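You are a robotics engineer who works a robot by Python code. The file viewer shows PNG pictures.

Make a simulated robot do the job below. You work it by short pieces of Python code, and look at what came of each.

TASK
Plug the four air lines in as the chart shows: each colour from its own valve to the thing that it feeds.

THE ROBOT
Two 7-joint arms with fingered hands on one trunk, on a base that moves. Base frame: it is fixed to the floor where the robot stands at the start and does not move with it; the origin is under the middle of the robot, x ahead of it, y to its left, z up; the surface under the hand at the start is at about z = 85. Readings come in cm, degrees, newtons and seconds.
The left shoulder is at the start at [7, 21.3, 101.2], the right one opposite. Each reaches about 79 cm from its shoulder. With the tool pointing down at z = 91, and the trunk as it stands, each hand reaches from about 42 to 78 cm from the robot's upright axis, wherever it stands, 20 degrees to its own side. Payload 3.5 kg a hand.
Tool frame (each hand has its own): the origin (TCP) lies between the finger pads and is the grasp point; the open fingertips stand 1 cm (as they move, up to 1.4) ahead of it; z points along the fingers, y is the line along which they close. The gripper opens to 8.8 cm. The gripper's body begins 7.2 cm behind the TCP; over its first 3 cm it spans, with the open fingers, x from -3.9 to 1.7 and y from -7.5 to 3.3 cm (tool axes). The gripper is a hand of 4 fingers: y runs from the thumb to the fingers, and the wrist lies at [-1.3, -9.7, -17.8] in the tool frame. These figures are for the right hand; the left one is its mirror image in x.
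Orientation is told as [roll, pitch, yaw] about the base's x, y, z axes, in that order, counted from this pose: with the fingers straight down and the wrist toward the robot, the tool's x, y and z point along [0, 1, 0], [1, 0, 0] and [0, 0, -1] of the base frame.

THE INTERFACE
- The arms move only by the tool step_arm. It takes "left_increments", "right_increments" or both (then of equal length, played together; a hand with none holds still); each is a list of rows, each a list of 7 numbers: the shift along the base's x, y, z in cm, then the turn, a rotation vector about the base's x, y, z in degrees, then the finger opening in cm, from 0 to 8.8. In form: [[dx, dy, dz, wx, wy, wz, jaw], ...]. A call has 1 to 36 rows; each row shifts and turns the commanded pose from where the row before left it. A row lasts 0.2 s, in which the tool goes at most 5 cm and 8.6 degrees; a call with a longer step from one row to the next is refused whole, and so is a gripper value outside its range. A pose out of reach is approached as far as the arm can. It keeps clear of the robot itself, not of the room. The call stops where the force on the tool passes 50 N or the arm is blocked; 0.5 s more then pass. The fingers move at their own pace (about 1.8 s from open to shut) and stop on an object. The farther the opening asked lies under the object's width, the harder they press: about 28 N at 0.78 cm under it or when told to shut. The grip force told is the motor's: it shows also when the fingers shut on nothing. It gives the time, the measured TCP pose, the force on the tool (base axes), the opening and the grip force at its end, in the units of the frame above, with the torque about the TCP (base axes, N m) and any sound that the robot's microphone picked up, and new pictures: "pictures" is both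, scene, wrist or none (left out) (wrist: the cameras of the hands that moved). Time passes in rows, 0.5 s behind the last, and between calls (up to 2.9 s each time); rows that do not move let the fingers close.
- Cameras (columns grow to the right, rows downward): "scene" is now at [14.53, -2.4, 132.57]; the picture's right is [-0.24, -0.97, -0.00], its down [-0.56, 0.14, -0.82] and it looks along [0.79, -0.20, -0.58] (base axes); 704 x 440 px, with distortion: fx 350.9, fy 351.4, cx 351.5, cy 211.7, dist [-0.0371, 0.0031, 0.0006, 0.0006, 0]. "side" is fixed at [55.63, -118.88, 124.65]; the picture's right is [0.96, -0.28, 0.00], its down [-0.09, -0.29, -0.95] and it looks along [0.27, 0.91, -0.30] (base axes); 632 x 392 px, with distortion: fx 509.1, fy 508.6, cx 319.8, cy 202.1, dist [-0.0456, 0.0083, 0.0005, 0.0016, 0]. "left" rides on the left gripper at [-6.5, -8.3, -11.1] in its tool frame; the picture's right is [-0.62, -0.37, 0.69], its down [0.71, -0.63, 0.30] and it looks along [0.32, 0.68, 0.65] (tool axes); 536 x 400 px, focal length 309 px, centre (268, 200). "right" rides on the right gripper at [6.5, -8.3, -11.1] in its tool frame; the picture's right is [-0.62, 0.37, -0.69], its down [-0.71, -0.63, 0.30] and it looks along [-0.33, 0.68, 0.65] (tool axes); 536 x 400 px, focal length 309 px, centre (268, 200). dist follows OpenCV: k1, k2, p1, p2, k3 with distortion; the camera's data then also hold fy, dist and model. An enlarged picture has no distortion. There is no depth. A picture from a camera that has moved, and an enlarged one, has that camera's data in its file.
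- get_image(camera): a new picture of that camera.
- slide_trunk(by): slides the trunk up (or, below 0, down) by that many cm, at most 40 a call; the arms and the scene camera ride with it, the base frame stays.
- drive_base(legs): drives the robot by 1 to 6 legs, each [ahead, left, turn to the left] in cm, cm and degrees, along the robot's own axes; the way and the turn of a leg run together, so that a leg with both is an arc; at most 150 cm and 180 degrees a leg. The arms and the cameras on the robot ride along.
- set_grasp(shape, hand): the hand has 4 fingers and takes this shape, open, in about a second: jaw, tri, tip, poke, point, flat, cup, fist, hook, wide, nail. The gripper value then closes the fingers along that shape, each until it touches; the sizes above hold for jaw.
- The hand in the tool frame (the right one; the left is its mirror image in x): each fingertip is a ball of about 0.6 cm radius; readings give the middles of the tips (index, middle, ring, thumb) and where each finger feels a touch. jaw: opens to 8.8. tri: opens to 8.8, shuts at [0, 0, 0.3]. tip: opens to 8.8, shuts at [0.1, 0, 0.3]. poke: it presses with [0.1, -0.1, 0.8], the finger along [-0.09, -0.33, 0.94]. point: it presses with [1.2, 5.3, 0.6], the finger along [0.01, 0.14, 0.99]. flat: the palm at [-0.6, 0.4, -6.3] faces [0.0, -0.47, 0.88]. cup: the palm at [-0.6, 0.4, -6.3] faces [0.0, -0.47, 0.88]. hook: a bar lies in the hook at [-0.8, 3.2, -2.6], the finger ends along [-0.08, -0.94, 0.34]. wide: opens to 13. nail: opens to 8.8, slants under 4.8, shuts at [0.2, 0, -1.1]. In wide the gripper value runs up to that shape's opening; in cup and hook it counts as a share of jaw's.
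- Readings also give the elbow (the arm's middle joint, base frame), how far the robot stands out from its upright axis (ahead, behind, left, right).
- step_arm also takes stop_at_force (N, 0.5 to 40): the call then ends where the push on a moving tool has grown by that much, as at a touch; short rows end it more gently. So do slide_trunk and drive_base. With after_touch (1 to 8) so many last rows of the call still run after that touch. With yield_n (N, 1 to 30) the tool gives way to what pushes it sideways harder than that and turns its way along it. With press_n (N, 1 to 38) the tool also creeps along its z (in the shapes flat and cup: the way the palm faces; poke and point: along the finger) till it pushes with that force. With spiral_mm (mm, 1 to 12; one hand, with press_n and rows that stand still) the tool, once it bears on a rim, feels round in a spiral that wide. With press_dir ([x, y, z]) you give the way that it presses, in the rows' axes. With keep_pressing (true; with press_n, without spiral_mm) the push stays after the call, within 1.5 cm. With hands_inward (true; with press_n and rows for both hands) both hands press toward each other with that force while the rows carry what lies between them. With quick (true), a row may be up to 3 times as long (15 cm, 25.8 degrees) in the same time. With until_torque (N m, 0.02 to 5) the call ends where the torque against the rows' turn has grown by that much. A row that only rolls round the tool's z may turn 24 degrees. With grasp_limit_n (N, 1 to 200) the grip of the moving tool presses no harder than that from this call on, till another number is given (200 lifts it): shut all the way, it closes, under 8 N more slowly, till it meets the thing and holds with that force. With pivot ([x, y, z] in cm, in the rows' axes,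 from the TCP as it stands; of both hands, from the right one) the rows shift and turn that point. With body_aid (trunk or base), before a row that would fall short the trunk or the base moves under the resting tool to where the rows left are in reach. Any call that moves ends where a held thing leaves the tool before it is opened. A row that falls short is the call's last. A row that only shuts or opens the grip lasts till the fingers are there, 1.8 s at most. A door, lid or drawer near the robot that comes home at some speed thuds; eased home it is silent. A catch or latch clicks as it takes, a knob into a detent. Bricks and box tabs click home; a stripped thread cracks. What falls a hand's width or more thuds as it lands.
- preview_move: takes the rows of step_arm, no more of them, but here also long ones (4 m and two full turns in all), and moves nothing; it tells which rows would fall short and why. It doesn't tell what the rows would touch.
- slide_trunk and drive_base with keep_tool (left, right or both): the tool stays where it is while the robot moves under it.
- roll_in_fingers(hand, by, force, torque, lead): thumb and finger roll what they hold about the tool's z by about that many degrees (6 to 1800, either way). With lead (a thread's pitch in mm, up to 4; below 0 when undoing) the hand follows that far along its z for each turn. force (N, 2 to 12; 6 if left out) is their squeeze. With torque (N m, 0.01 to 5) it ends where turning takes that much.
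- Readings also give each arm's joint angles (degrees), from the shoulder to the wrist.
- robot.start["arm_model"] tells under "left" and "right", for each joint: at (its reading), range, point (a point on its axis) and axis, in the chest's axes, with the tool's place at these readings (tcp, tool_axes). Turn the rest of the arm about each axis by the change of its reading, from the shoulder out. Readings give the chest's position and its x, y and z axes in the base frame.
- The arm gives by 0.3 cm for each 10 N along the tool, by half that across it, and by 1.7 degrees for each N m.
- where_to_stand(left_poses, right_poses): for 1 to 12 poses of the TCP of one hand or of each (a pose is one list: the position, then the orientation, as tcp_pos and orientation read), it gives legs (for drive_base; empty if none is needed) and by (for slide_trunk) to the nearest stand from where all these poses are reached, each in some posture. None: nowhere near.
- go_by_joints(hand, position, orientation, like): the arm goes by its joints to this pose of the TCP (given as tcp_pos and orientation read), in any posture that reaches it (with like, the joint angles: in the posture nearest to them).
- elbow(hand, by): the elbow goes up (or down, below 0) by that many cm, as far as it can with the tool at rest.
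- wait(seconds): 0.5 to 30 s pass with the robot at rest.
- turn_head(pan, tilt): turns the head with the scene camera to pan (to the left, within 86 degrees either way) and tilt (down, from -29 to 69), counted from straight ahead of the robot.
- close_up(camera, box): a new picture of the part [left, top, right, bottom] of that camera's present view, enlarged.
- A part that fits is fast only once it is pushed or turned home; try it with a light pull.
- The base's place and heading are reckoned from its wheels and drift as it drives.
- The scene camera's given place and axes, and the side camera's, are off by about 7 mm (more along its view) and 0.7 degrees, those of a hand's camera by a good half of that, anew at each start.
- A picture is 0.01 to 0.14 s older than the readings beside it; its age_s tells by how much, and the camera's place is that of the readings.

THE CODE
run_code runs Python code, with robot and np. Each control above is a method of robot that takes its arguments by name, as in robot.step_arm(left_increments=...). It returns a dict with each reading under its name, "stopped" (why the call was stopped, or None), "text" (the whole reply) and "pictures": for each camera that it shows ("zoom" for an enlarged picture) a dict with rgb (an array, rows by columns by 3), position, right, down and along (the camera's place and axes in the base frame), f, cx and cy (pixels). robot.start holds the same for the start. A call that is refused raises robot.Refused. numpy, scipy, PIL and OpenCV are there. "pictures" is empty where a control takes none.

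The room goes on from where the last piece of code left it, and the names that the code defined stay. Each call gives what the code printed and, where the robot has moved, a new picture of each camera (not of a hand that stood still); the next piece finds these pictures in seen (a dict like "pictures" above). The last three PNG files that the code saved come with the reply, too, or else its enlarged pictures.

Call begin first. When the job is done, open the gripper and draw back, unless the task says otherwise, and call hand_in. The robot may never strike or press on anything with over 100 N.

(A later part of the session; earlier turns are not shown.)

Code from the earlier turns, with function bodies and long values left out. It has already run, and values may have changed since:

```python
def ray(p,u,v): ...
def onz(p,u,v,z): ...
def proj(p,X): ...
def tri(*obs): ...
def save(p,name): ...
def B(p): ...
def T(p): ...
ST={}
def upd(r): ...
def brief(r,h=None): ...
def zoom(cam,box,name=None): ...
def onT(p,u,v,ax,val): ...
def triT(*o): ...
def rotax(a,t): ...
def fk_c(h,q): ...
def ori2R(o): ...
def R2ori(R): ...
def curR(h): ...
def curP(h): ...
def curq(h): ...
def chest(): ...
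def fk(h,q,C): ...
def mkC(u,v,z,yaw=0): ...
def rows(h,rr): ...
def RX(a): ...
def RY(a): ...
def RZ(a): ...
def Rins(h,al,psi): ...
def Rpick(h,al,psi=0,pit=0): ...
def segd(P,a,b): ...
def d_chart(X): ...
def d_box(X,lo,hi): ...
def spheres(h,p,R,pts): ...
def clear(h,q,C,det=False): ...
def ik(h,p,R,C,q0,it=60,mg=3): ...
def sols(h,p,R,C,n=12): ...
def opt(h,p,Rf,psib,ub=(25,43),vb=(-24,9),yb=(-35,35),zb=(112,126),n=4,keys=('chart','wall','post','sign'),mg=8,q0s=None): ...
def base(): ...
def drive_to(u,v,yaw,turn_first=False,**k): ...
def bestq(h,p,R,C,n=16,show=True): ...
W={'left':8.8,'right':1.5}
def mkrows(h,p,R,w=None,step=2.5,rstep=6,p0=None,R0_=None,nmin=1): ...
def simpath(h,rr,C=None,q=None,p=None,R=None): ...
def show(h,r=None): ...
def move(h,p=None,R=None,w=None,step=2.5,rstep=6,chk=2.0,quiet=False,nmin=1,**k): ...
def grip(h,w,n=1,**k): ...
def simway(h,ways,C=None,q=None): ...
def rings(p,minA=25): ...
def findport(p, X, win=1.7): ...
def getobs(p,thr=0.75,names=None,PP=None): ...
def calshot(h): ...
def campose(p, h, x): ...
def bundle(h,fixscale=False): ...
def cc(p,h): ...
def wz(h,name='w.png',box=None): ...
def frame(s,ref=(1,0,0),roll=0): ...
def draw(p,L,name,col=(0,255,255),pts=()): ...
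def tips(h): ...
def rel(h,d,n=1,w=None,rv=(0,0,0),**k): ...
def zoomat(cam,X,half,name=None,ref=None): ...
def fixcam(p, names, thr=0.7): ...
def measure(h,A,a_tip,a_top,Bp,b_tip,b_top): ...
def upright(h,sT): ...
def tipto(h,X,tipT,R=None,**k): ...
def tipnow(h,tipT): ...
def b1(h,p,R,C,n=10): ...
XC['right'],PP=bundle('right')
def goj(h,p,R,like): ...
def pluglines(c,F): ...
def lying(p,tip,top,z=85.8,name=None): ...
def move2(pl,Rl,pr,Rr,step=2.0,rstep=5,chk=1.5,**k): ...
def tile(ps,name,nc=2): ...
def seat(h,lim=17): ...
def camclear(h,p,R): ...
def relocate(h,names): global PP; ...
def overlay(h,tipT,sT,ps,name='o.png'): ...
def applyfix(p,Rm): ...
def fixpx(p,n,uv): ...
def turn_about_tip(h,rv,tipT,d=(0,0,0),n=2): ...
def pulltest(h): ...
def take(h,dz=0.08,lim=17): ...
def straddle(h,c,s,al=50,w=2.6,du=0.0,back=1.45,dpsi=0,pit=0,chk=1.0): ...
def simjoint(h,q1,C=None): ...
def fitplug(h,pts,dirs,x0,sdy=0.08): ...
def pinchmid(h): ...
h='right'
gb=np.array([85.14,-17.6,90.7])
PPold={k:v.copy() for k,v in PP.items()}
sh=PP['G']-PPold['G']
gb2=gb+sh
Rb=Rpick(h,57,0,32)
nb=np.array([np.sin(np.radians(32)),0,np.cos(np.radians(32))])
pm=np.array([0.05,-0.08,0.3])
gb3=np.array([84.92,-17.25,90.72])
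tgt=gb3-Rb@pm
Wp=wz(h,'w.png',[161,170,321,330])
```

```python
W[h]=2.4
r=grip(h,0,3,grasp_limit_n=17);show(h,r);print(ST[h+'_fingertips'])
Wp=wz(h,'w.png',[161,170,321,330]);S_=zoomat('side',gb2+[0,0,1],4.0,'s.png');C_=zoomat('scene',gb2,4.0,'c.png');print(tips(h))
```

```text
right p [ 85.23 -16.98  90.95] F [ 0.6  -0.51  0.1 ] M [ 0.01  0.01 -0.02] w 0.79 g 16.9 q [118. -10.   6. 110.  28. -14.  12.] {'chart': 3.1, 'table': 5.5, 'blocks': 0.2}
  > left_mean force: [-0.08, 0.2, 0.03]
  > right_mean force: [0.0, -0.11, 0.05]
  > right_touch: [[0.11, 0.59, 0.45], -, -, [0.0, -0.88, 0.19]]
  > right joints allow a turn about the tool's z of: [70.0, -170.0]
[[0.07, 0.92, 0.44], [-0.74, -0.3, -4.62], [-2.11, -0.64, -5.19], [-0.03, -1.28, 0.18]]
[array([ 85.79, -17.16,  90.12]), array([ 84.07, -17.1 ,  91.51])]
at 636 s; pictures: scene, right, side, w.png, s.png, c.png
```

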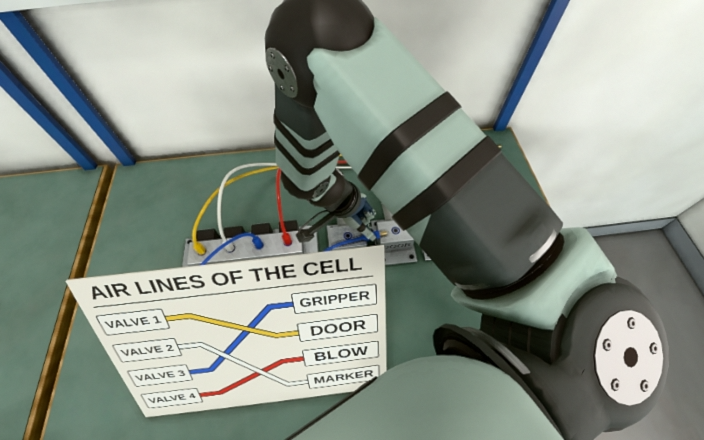

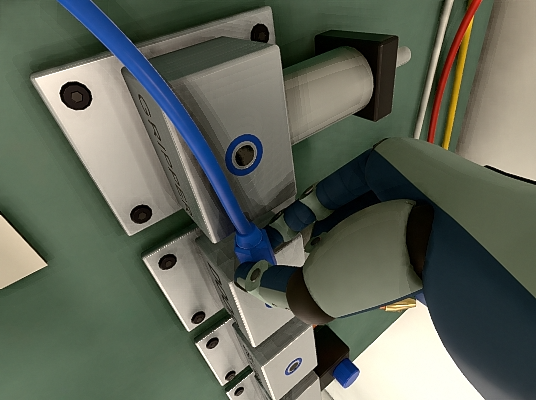

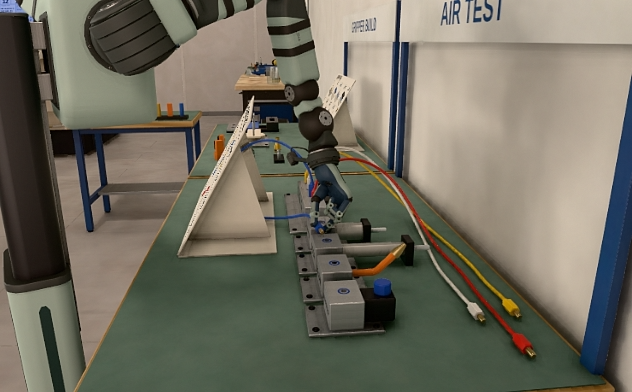

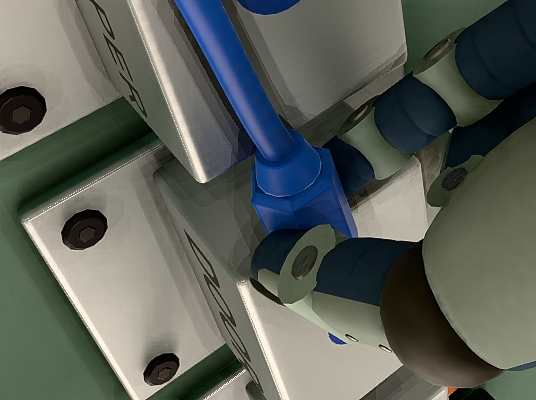

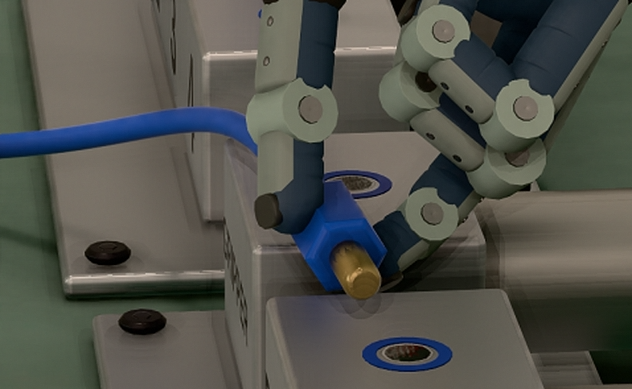

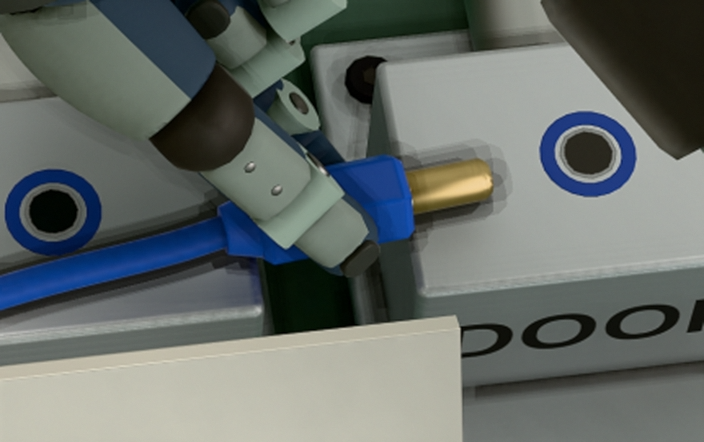

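```python
Rm=RX(45)@Rb;Ri=Rins(h,57,34)
simway(h,[([86.3,-17,94],Rb),([86.5,-15.5,96],Rm),([86.3,-12.6,96],Ri),([86.3,-12.6,91.3],Ri)])
rel(h,[0.6,0,1.5],n=5,stop_at_force=5)
move(h,[86.3,-17,94.5],Rb,step=0.6,rstep=3,stop_at_force=5)
move(h,[86.5,-15.5,96],Rm,step=0.6,rstep=3,stop_at_force=5);print(ST[h+'_fingertips'])
Wp=wz(h,'w.png',[161,170,321,330]);S_=zoomat('side',curP(h),5.0,'s.png');C_=zoomat('scene',curP(h),5.0,'c.png')
```

```text
[ 86.3 -17.   94. ] e 0 [123.  -9.   5. 111.  27. -18.   9.] {'chart': (4.0, 15), 'table': (7.0, 20), 'blocks': (1.7, 20)}
[ 86.5 -15.5  96. ] e 0 [136.  29.  -5. 124.  -3.   2. -16.] {'chart': (5.0, 15), 'table': (9.0, 20), 'blocks': (3.7, 20)}
[ 86.3 -12.6  96. ] e 0 [113.  62.   3. 109. -38. -17. -39.] {'chart': (6.1, 15), 'table': (10.3, 21), 'blocks': (5.0, 21)}
[ 86.3 -12.6  91.3] e 0 [ 96.  59.  12. 101. -43. -17. -39.] {'chart': (7.8, 15), 'table': (5.6, 21), 'blocks': (0.3, 21)}
right p [ 85.9  -17.16  92.53] F [-0.08 -0.12 -0.5 ] M [-0.02  0.03  0.01] w 0.75 g 16.1 q [121. -10.   6. 111.  27. -16.  11.] {'chart': 4.0, 'table': 7.2, 'blocks': 1.9}
  > right_touch: [[0.06, 0.57, 0.42], -, -, [0.01, -0.92, 0.22]]
  > right joints allow a turn about the tool's z of: [40.0, -170.0]
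right p [ 86.26 -16.92  94.62] F [-0.18 -0.74  0.2 ] M [0.02 0.01 0.01] w 0.75 g 17.2 q [125.  -9.   6. 112.  27. -19.  10.] {'chart': 4.7, 'table': 9.2, 'blocks': 3.9}
  > right_touch: [[0.13, 0.55, 0.38], -, -, [0.02, -0.92, 0.2]]
  > right joints allow a turn about the tool's z of: [40.0, -130.0]
right p [ 86.66 -15.52  95.89] F [0.34 0.36 0.5 ] M [-0.01 -0.02  0.02] w 0.72 g 16.8 q [136.  29.  -5. 124.  -3.   2. -16.] {'chart': 6.1, 'table': 11.6, 'blocks': 6.3}
  > right_touch: [[0.15, 0.65, 0.37], -, -, [0.1, -0.92, 0.27]]
  > right joints allow a turn about the tool's z of: [230.0, -200.0]
[[0.07, 0.92, 0.44], [-0.69, -0.13, -4.83], [-2.05, -0.41, -5.56], [-0.03, -1.28, 0.18]]
at 643 s; pictures: scene, right, side, w.png, s.png, c.png
```

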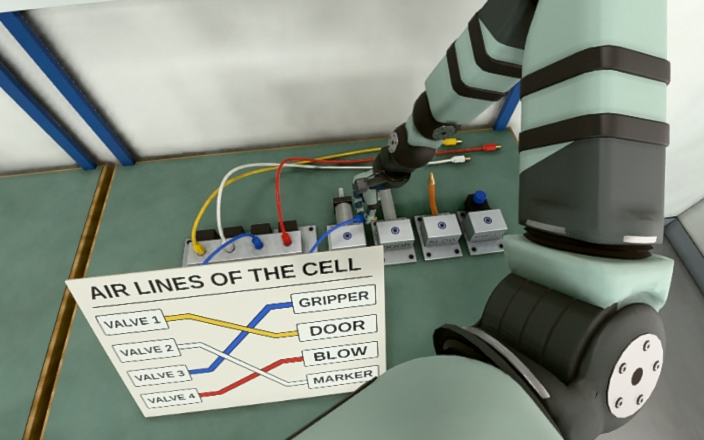

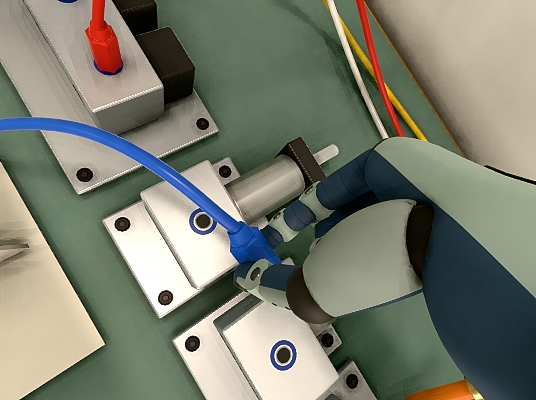

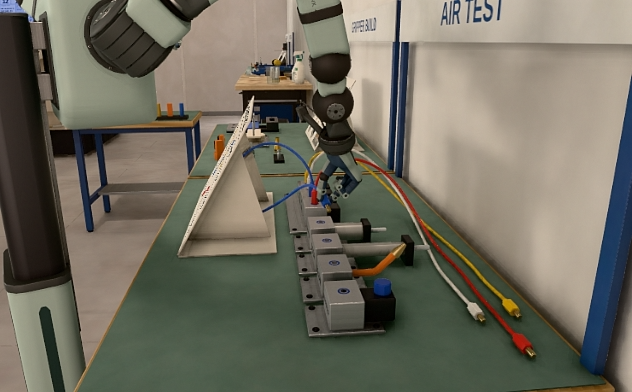

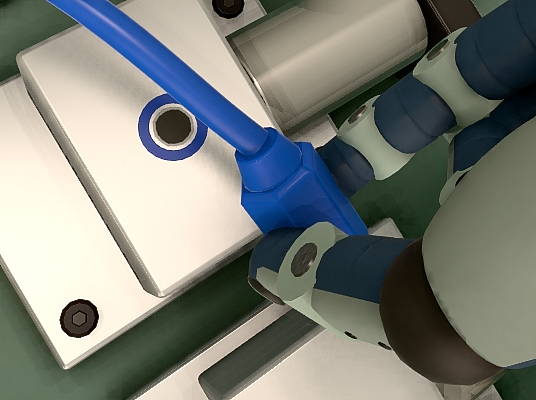

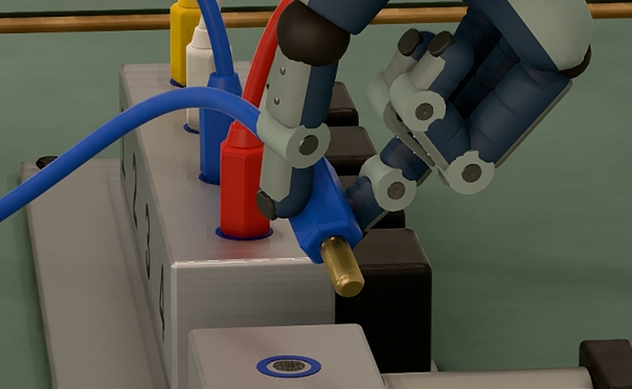

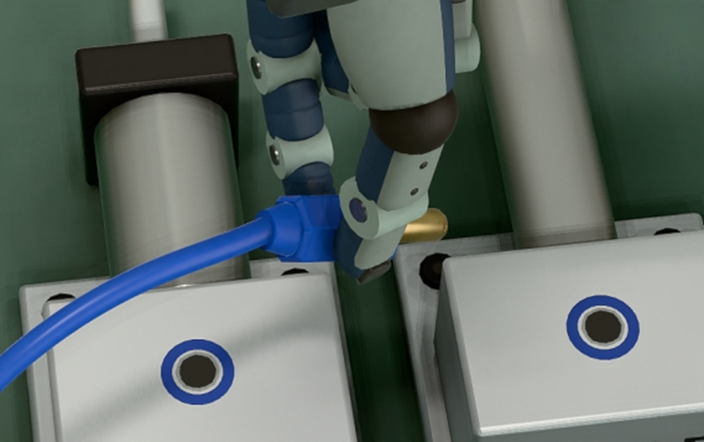

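```python
move(h,[85.6,-12.0,95.2],Rins(h,62,36),step=0.6,rstep=3,stop_at_force=5);print(ST[h+'_fingertips'])
Xm=PP['G']+[0,0,3]
Wp=wz(h,'w.png',[161,170,321,330]);S_=zoomat('side',Xm,4.5,'s.png');C_=zoomat('scene',Xm,4.0,'c.png')
```

```text
right p [ 85.57 -12.38  95.17] F [-0.25  0.26  0.3 ] M [ 0.02 -0.03  0.03] w 0.74 g 16.9 q [103.  61.   8. 105. -43. -22. -36.] {'chart': 7.7, 'table': 9.3, 'blocks': 4.0}
  > right_touch: [[0.07, 0.62, 0.37], -, -, [0.06, -0.9, 0.2]]
  > right joints allow a turn about the tool's z of: [280.0, -60.0]
[[0.14, 0.79, 0.43], [-0.69, -0.13, -4.83], [-2.05, -0.41, -5.56], [0.1, -1.31, 0.24]]
at 647 s; pictures: scene, right, side, w.png, s.png, c.png
```

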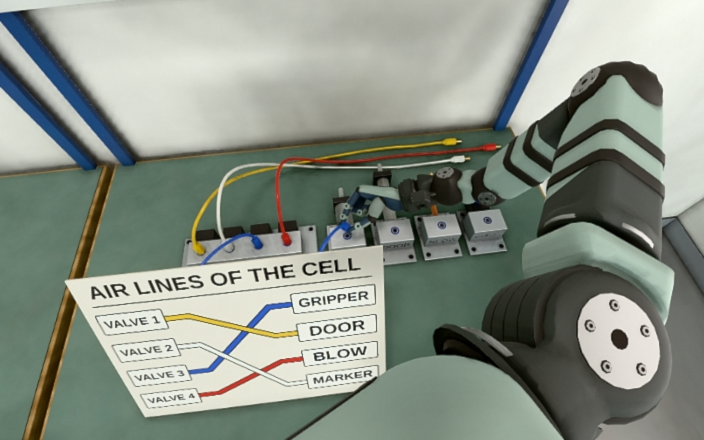

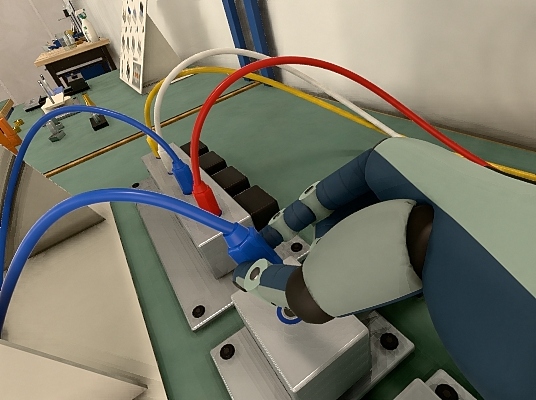

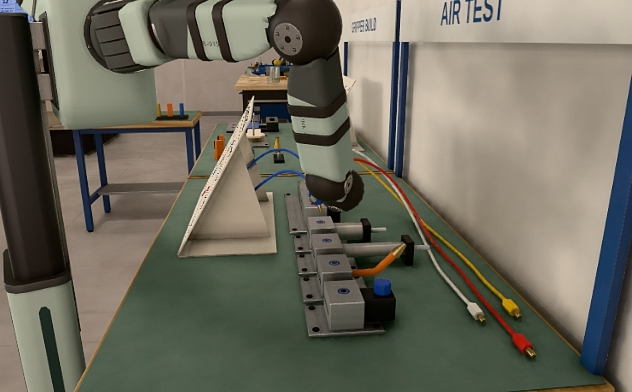

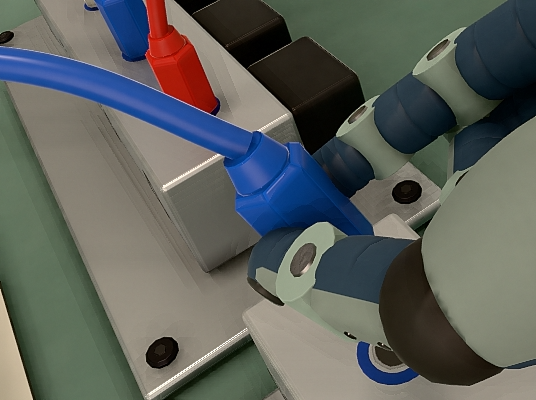

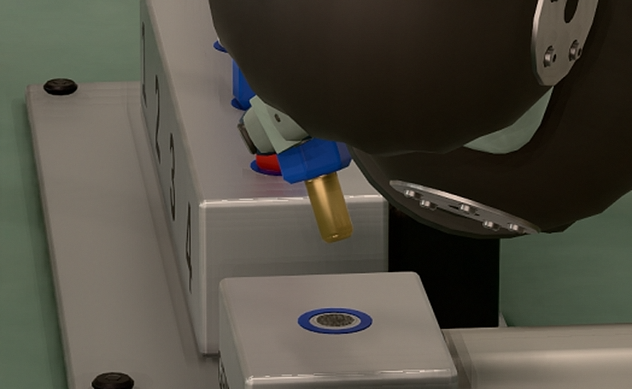

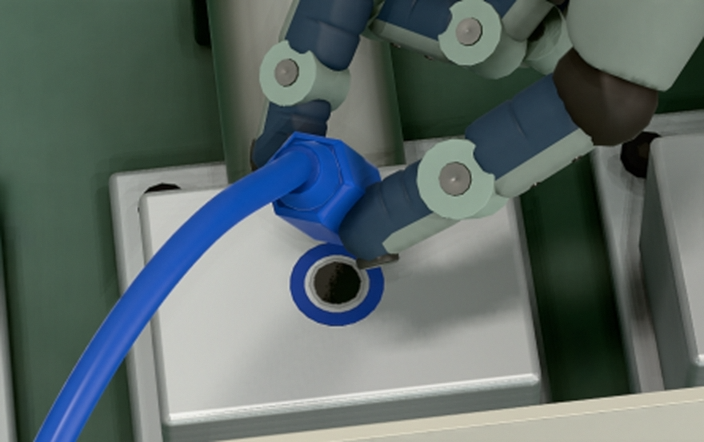

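```python
Sf=fixpx(S_,'G',(335,320));Cf=fixpx(C_,'G',(337,283))
tipT,sT=fitplug(h,[(Sf,0,337,236),(Sf,1.5,320,177),(Cf,4.8,298,165),(Wp,4.8,241,147)],[],np.array([86.3,-13,92.3,0.3,-0.3]))
overlay(h,tipT,sT,[Sf,Cf,Wp])
print(PP['G'])
```

```text
tip [ 85.88 -13.11  92.5 ] lean of top [-13.38  21.07] sd [0.05 0.25 0.09] res [ 0.01  0.3  -0.15 -0.81 -0.06  0.    0.46  1.13 -0.4  -0.34]
tool [-2.72 -0.18  0.56] [-1.   -0.02  0.04] alpha 87.57841516778107
[ 85.93 -12.15  90.1 ]
at 647 s; pictures: o.png
```

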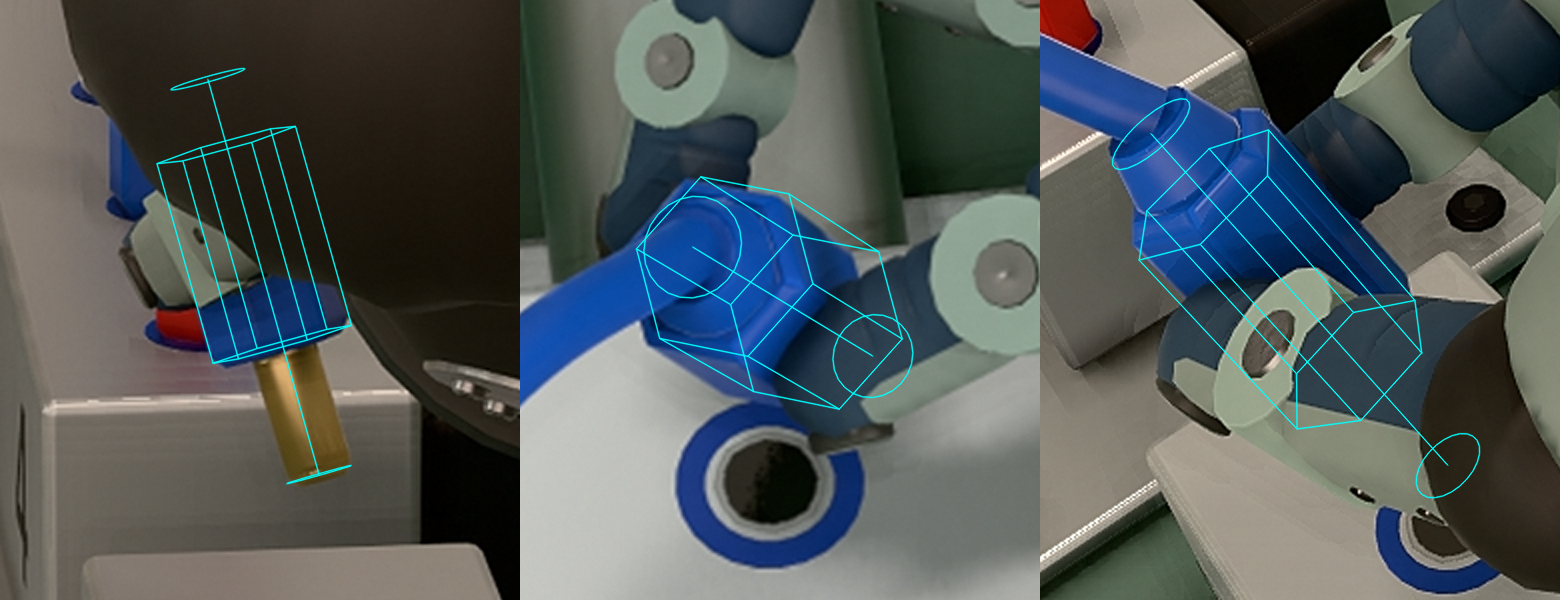

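```python
Rn=Rins(h,62,46)
tipto(h,PP['G']+[0,0,0.7],tipT,Rn,step=0.4,rstep=2,stop_at_force=3)
print(tipnow(h,tipT))
Xm=PP['G']+[0,0,2]
Wp=wz(h,'w.png',[161,170,321,330]);S_=zoomat('side',Xm,3.5,'s.png');C_=zoomat('scene',Xm,3.5,'c.png')
```

```text
right p [ 85.37 -11.35  93.4 ] F [ 0.07 -0.39 -1.  ] M [-0.02 -0.   -0.02] w 0.73 g 16.8 q [ 96.  55.  13.  96. -45. -30. -34.] {'chart': 8.2, 'table': 7.5, 'blocks': 2.2}
  > right_touch: [[0.15, 0.56, 0.47], -, -, [0.02, -0.97, 0.27]]
  > right joints allow a turn about the tool's z of: [200.0, -40.0]
[ 85.81 -12.03  90.74]
at 649 s; pictures: scene, right, side, w.png, s.png, c.png
```

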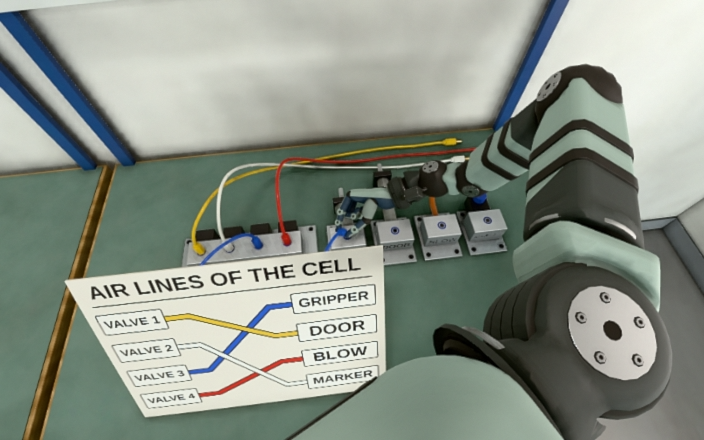

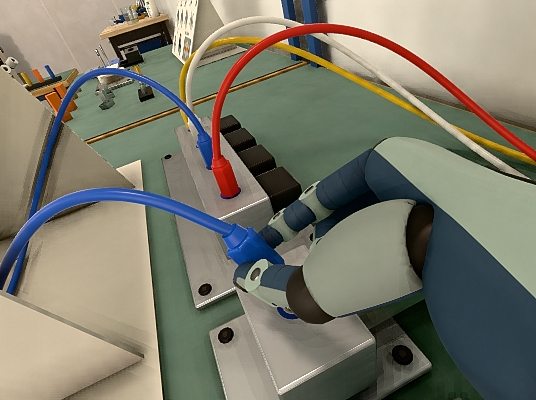

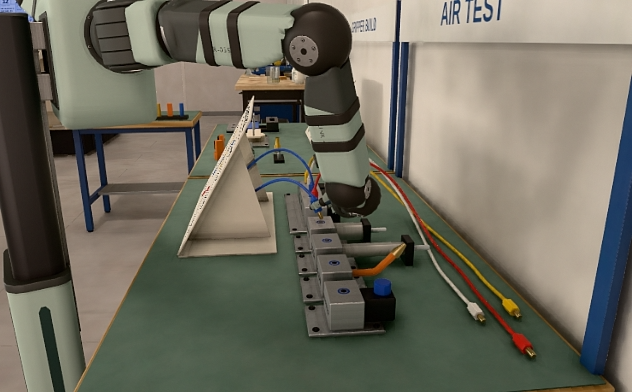

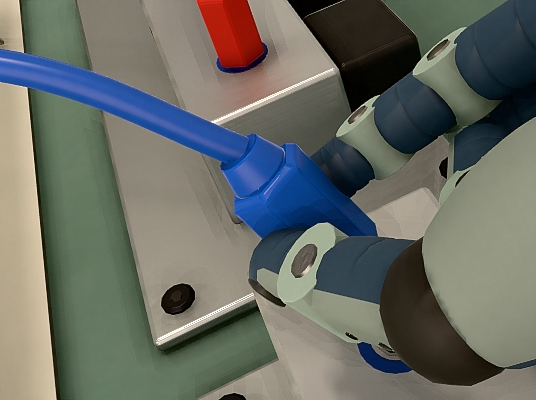

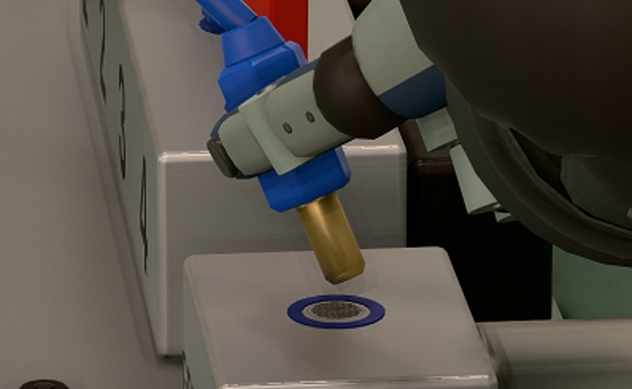

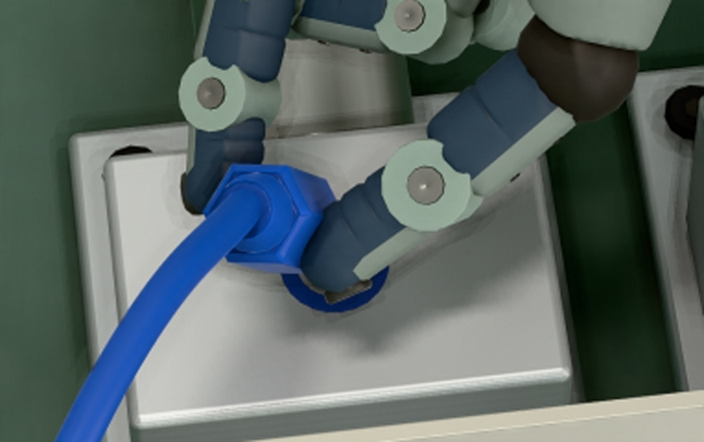

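```python
Sf=fixpx(S_,'G',(336,311));Cf=fixpx(C_,'G',(335,266))
tipT,sT=fitplug(h,[(Sf,0,347,275),(Sf,1.5,315,198),(Sf,4.8,243,27),(Cf,4.8,244,210),(Wp,4.8,237,150)],[],np.array([85.9,-12.2,90.7,0.3,-0.3]))
overlay(h,tipT,sT,[Sf,Cf,Wp])
print(PP['G'])
```

```text
tip [ 86.1  -12.39  90.89] lean of top [-20.49  21.34] sd [0.05 0.22 0.09] res [-0.11 -0.37 -0.26 -0.37 -0.06  0.23  0.23  0.57  1.62 -0.13 -0.26 -0.25]
tool [-2.8  -0.23  0.09] [-1.   -0.02 -0.04] alpha 92.20991356842453
[ 85.93 -12.15  90.1 ]
at 649 s; pictures: o.png
```

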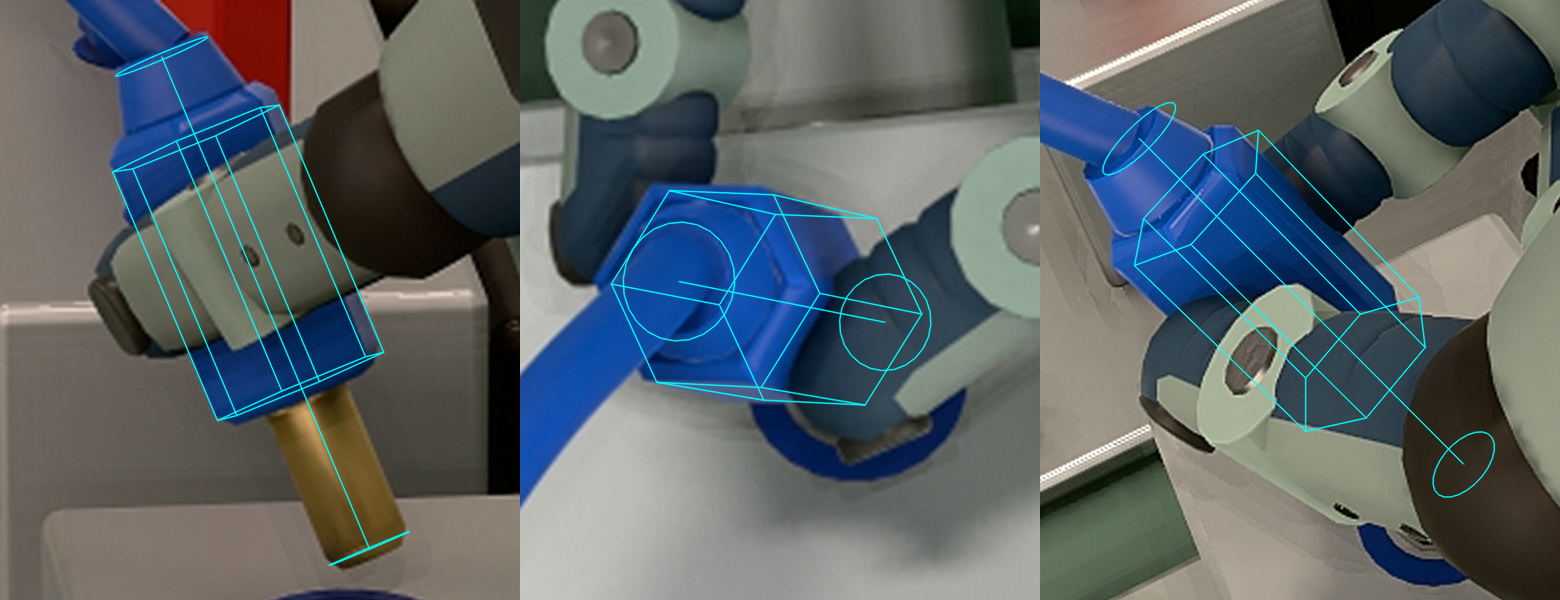

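```python
tipto(h,PP['G']+[-0.1,0.1,0.55],tipT,step=0.2,stop_at_force=3);print(tipnow(h,tipT))
e=PP['G']+[-0.05,0.05,0]-tipnow(h,tipT)
rel(h,[e[0],e[1],e[2]-0.35],n=8,stop_at_force=2.5);print(tipnow(h,tipT))
Wp=wz(h,'w.png',[161,170,321,330]);S_=zoomat('side',Xm,3.5,'s.png');C_=zoomat('scene',Xm,3.5,'c.png')
```

```text
right p [ 85.04 -11.04  93.18] F [ 0.56  0.3  -1.2 ] M [ 0.03 -0.01  0.02] w 0.73 g 16.5 q [ 96.  55.  13.  96. -45. -29. -34.] {'chart': 7.6, 'table': 7.3, 'blocks': 2.0}
  > right_touch: [[0.17, 0.63, 0.34], -, -, [-0.02, -0.92, 0.13]]
  > right joints allow a turn about the tool's z of: [200.0, -50.0]
[ 85.76 -12.08  90.67]
right p [ 85.15 -10.82  92.78] F [-1.27  0.29  1.7 ] M [-0.02 -0.02  0.02] w 0.73 g 16.8 q [ 94.  54.  14.  95. -45. -29. -34.] {'chart': 7.8, 'table': 6.9, 'blocks': 1.6}
  STOPPED stopped in row 6 (right hand): the force on the tool changed by as much as was asked; the commanded pose now lies on the row's line, as far along as the tool got
  > right_touch: [[0.1, 0.54, 0.29], -, -, [0.1, -0.92, 0.22]]
  > right joints allow a turn about the tool's z of: [200.0, -40.0]
  > stopped in row 6 (right hand): the force on the tool changed by as much as was asked; the commanded pose now lies on the row's line, as far along as the tool got
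[ 85.88 -11.86  90.27]
at 652 s; pictures: scene, right, side, w.png, s.png, c.png
```

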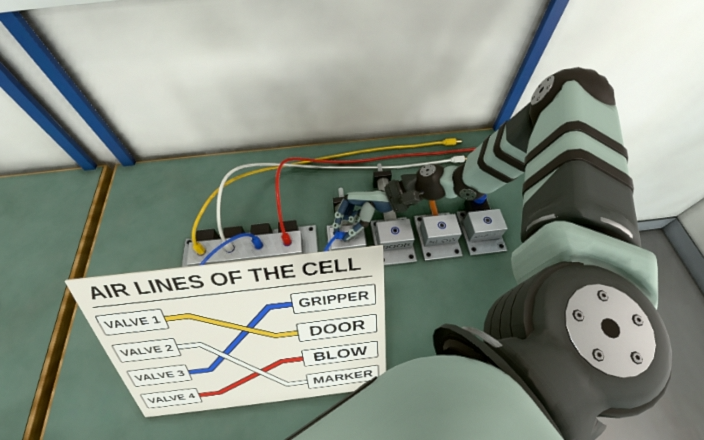

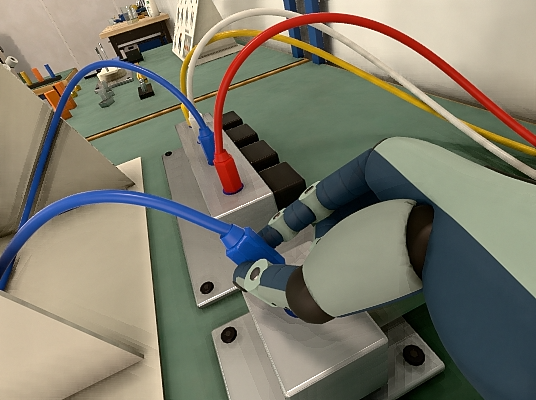

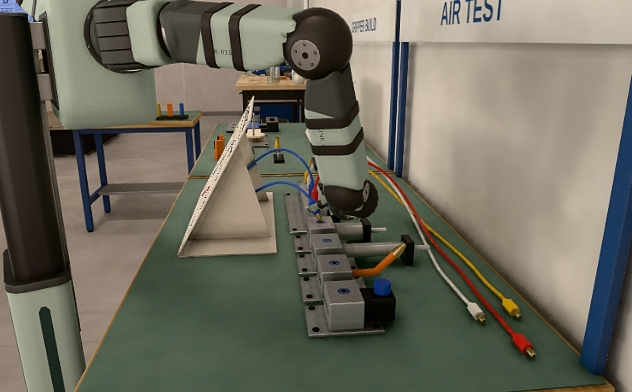

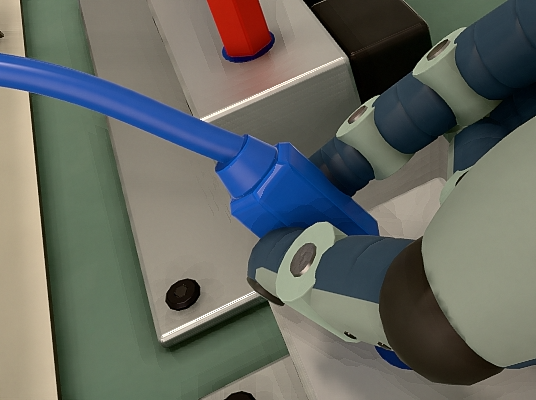

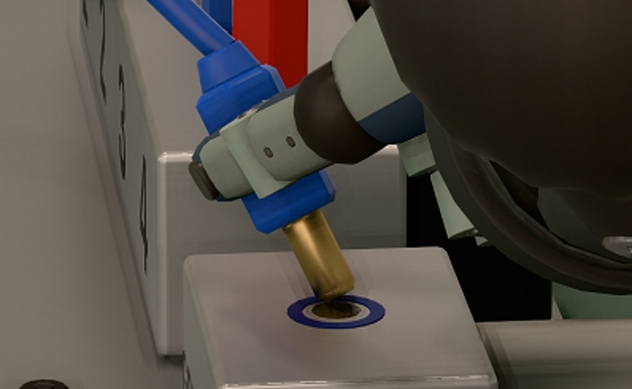

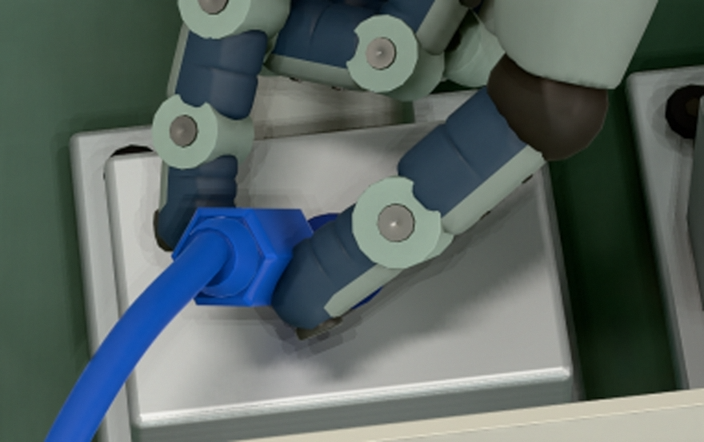

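```python
rel(h,[0.0,-0.4,0.03],n=4)
rel(h,[0.1,-0.1,-0.45],n=6,stop_at_force=3);print(tipnow(h,tipT))
Wp=wz(h,'w.png',[161,170,321,330]);S_=zoomat('side',Xm,3.5,'s.png');C_=zoomat('scene',Xm,3.5,'c.png')
```

```text
right p [ 85.02 -11.35  92.85] F [-0.4   0.54  0.  ] M [ 0.02 -0.02 -0.01] w 0.73 g 16.6 q [ 95.  55.  14.  96. -45. -30. -34.] {'chart': 7.7, 'table': 7.0, 'blocks': 1.7}
  > right_touch: [[0.1, 0.65, 0.3], -, -, [0.01, -0.91, 0.2]]
  > right joints allow a turn about the tool's z of: [200.0, -40.0]
right p [ 85.27 -11.47  92.42] F [-0.45  0.84  0.1 ] M [-0.   -0.03 -0.01] w 0.73 g 16.6 q [ 94.  55.  14.  94. -46. -30. -34.] {'chart': 7.8, 'table': 6.6, 'blocks': 1.3}
  STOPPED stopped in row 6 (right hand): the force on the tool changed by as much as was asked; the commanded pose now lies on the row's line, as far along as the tool got
  > right_touch: [[0.02, 0.59, 0.36], -, -, [0.05, -0.83, 0.22]]
  > right joints allow a turn about the tool's z of: [200.0, -40.0]
  > stopped in row 6 (right hand): the force on the tool changed by as much as was asked; the commanded pose now lies on the row's line, as far along as the tool got
[ 86.   -12.5   89.91]
at 655 s; pictures: scene, right, side, w.png, s.png, c.png
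```

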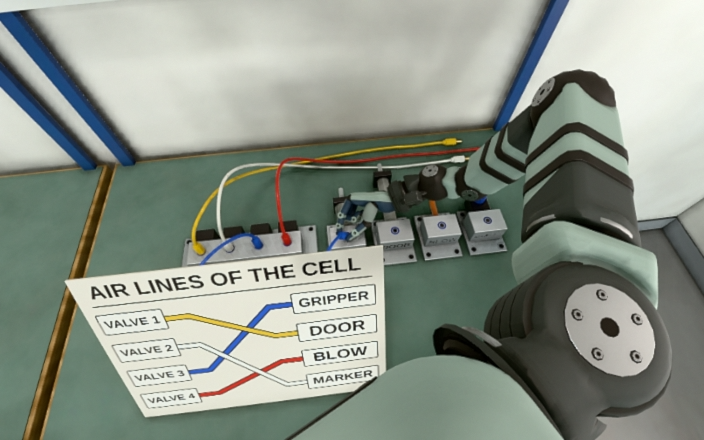

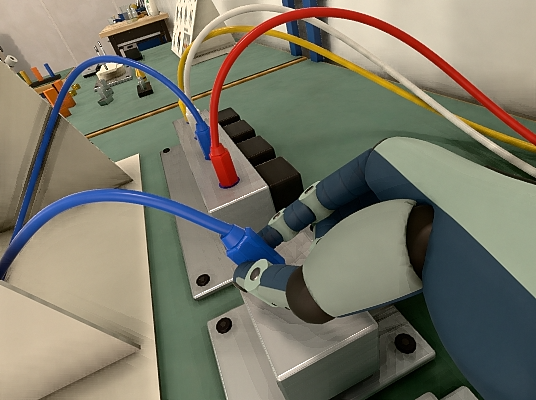

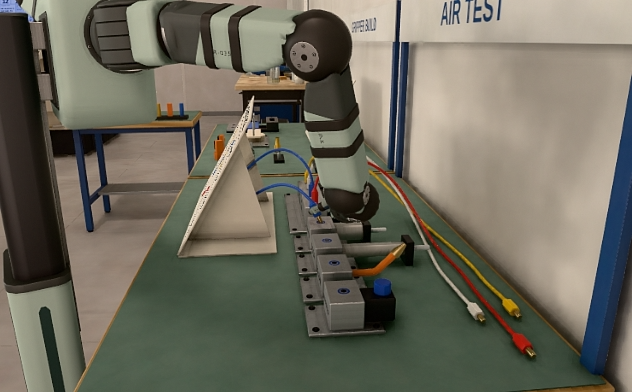

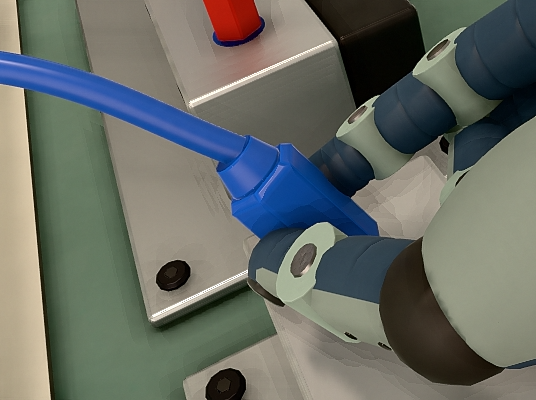

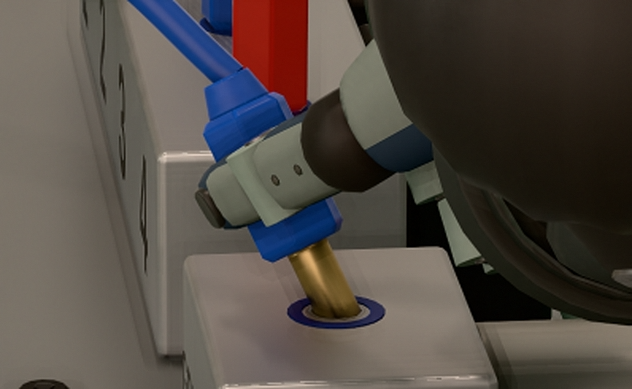

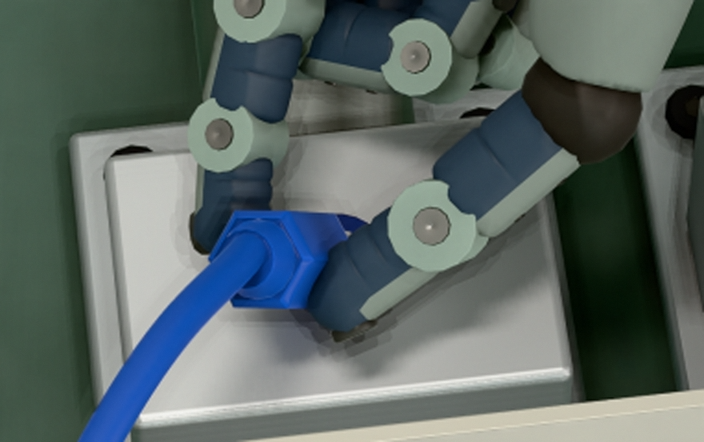

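```python
rel(h,[0.45,-0.48,-0.08],n=6,stop_at_force=7)
Wp=wz(h,'w.png',[161,170,321,330]);S_=zoomat('side',Xm,3.5,'s.png');C_=zoomat('scene',Xm,3.5,'c.png')
```

```text
right p [ 85.63 -11.76  92.7 ] F [-2.27  2.55  4.4 ] M [0.04 0.03 0.02] w 0.73 g 16.2 q [ 93.  55.  15.  93. -46. -31. -33.] {'chart': 8.1, 'table': 6.7, 'blocks': 1.4}
  > right_touch: [[0.01, 0.59, 0.29], -, -, [0.04, -0.89, 0.27]]
  > right joints allow a turn about the tool's z of: [200.0, -40.0]
at 657 s; pictures: scene, right, side, w.png, s.png, c.png
```

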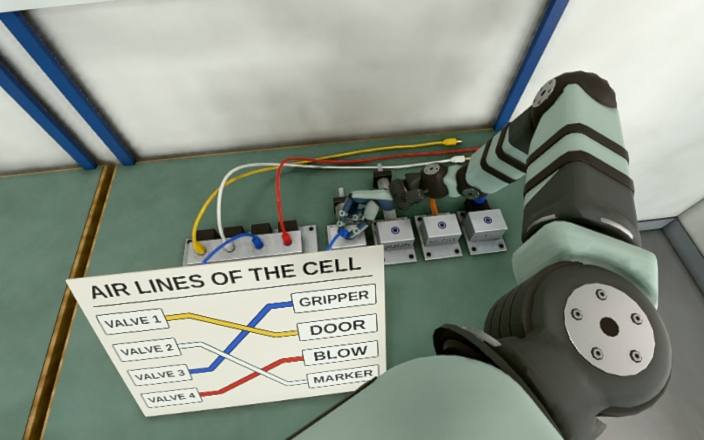

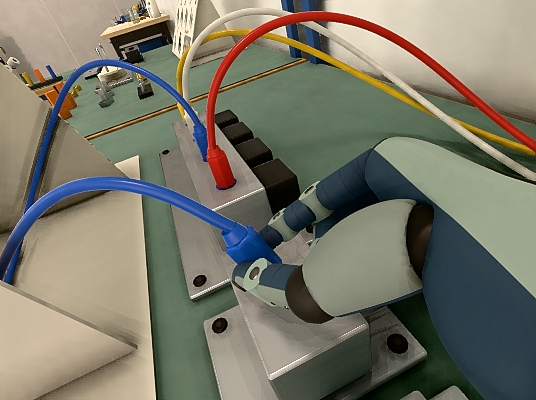

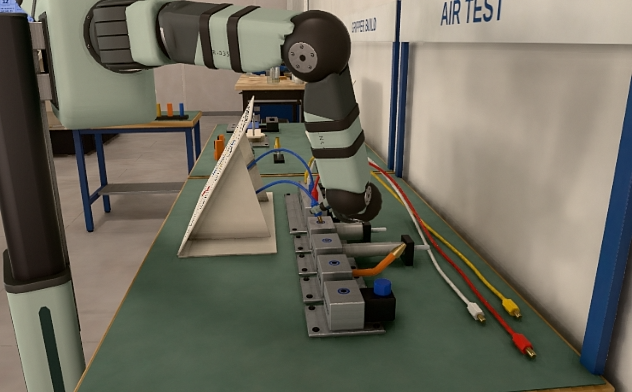

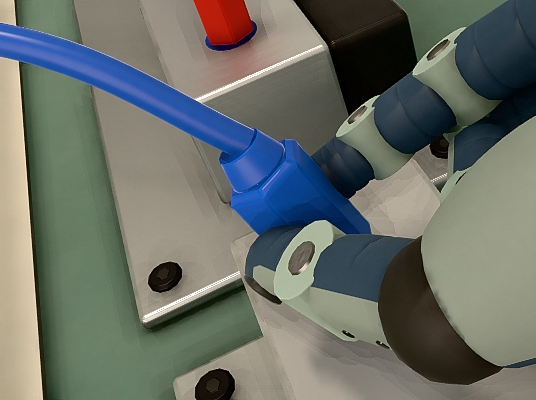

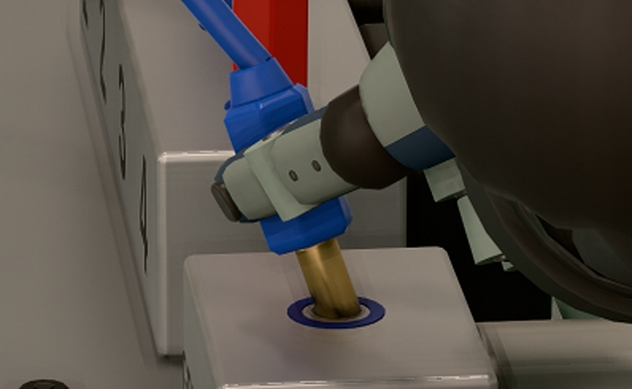

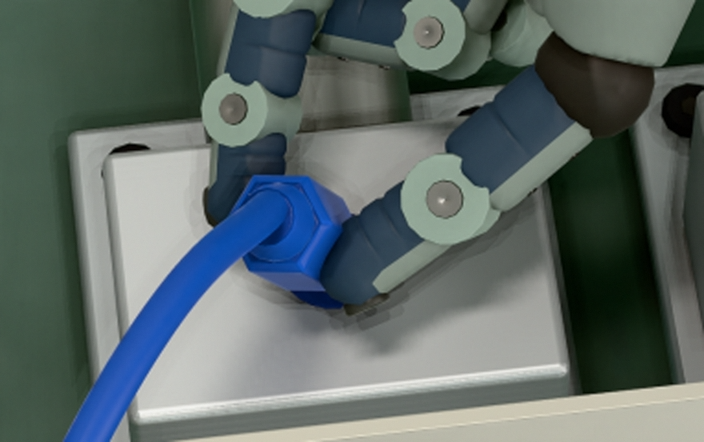

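```python
r=grip(h,0,2,grasp_limit_n=11)
rel(h,[0.5,-0.55,0.05],n=7,stop_at_force=7)
Wp=wz(h,'w.png',[161,170,321,330]);S_=zoomat('side',Xm,3.5,'s.png');C_=zoomat('scene',Xm,3.5,'c.png');print(curP(h)+curR(h)@pinchmid(h))
```

```text
right p [ 86.14 -12.53  92.66] F [-1.51  2.27  2.5 ] M [ 0.07  0.03 -0.02] w 0.84 g 10.8 q [ 93.  56.  15.  92. -47. -32. -32.] {'chart': 8.7, 'table': 6.7, 'blocks': 1.4}
  > right_touch: [[0.24, 0.52, 0.34], -, -, [0.15, -1.06, 0.19]]
  > right joints allow a turn about the tool's z of: [190.0, -40.0]
[ 85.71 -12.49  92.71]
at 659 s; pictures: scene, right, side, w.png, s.png, c.png
```

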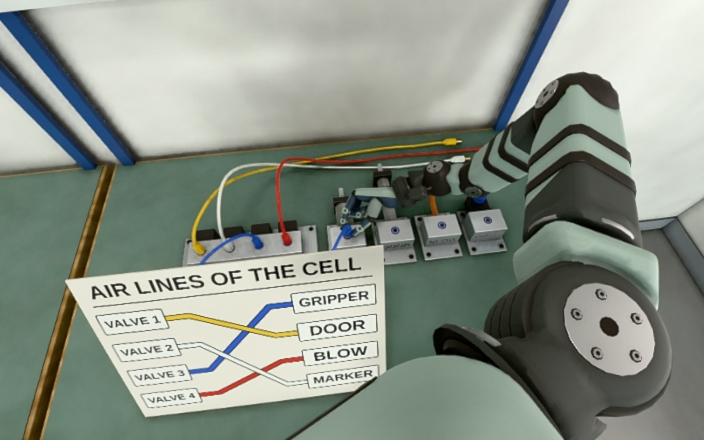

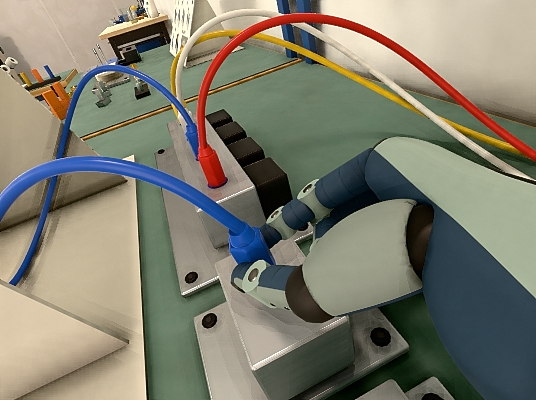

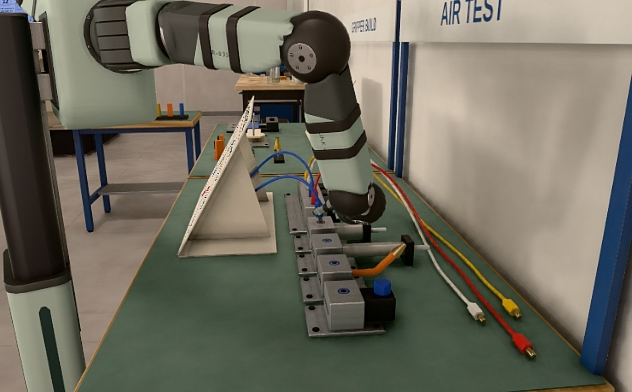

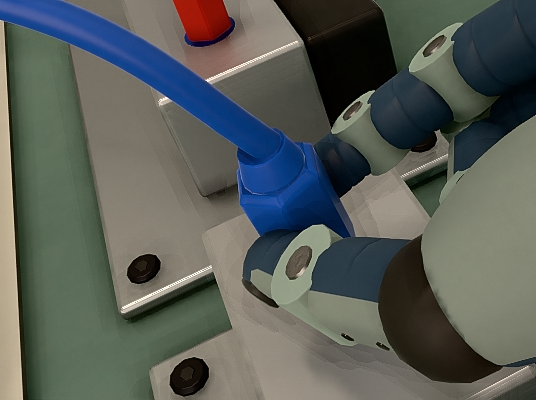

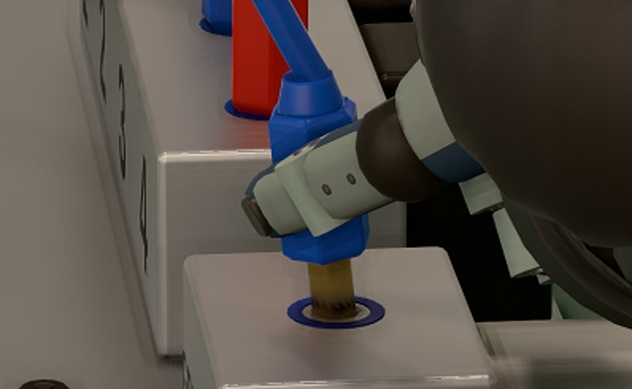

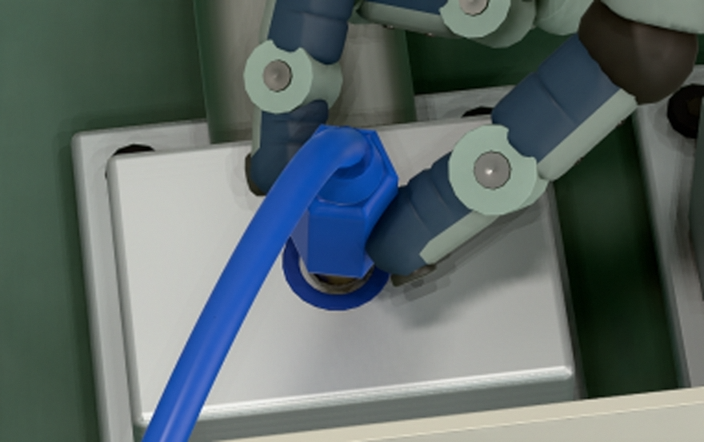

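```python
def toplean(S_,sp,st,C_,cp,ct,n):
    Sf=fixpx(S_,n,sp);Cf=fixpx(C_,n,cp);u,e=triT((Sf,*st),(Cf,*ct));d=u-PP[n]
    print('top',u,e,'off',d,'lean',np.degrees(np.arctan2(d[:2],d[2])),'depth',4.85-np.linalg.norm(d));return d
d=toplean(S_,(336,311),(309,78),C_,(335,266),(349,153),'G')
```

```text
top [ 85.46 -12.34  94.6 ] [0.03, 0.03] off [-0.47 -0.19  4.5 ] lean [-6.   -2.43] depth 0.32593317543654
at 659 s; pictures: none, as the robot has not moved
```

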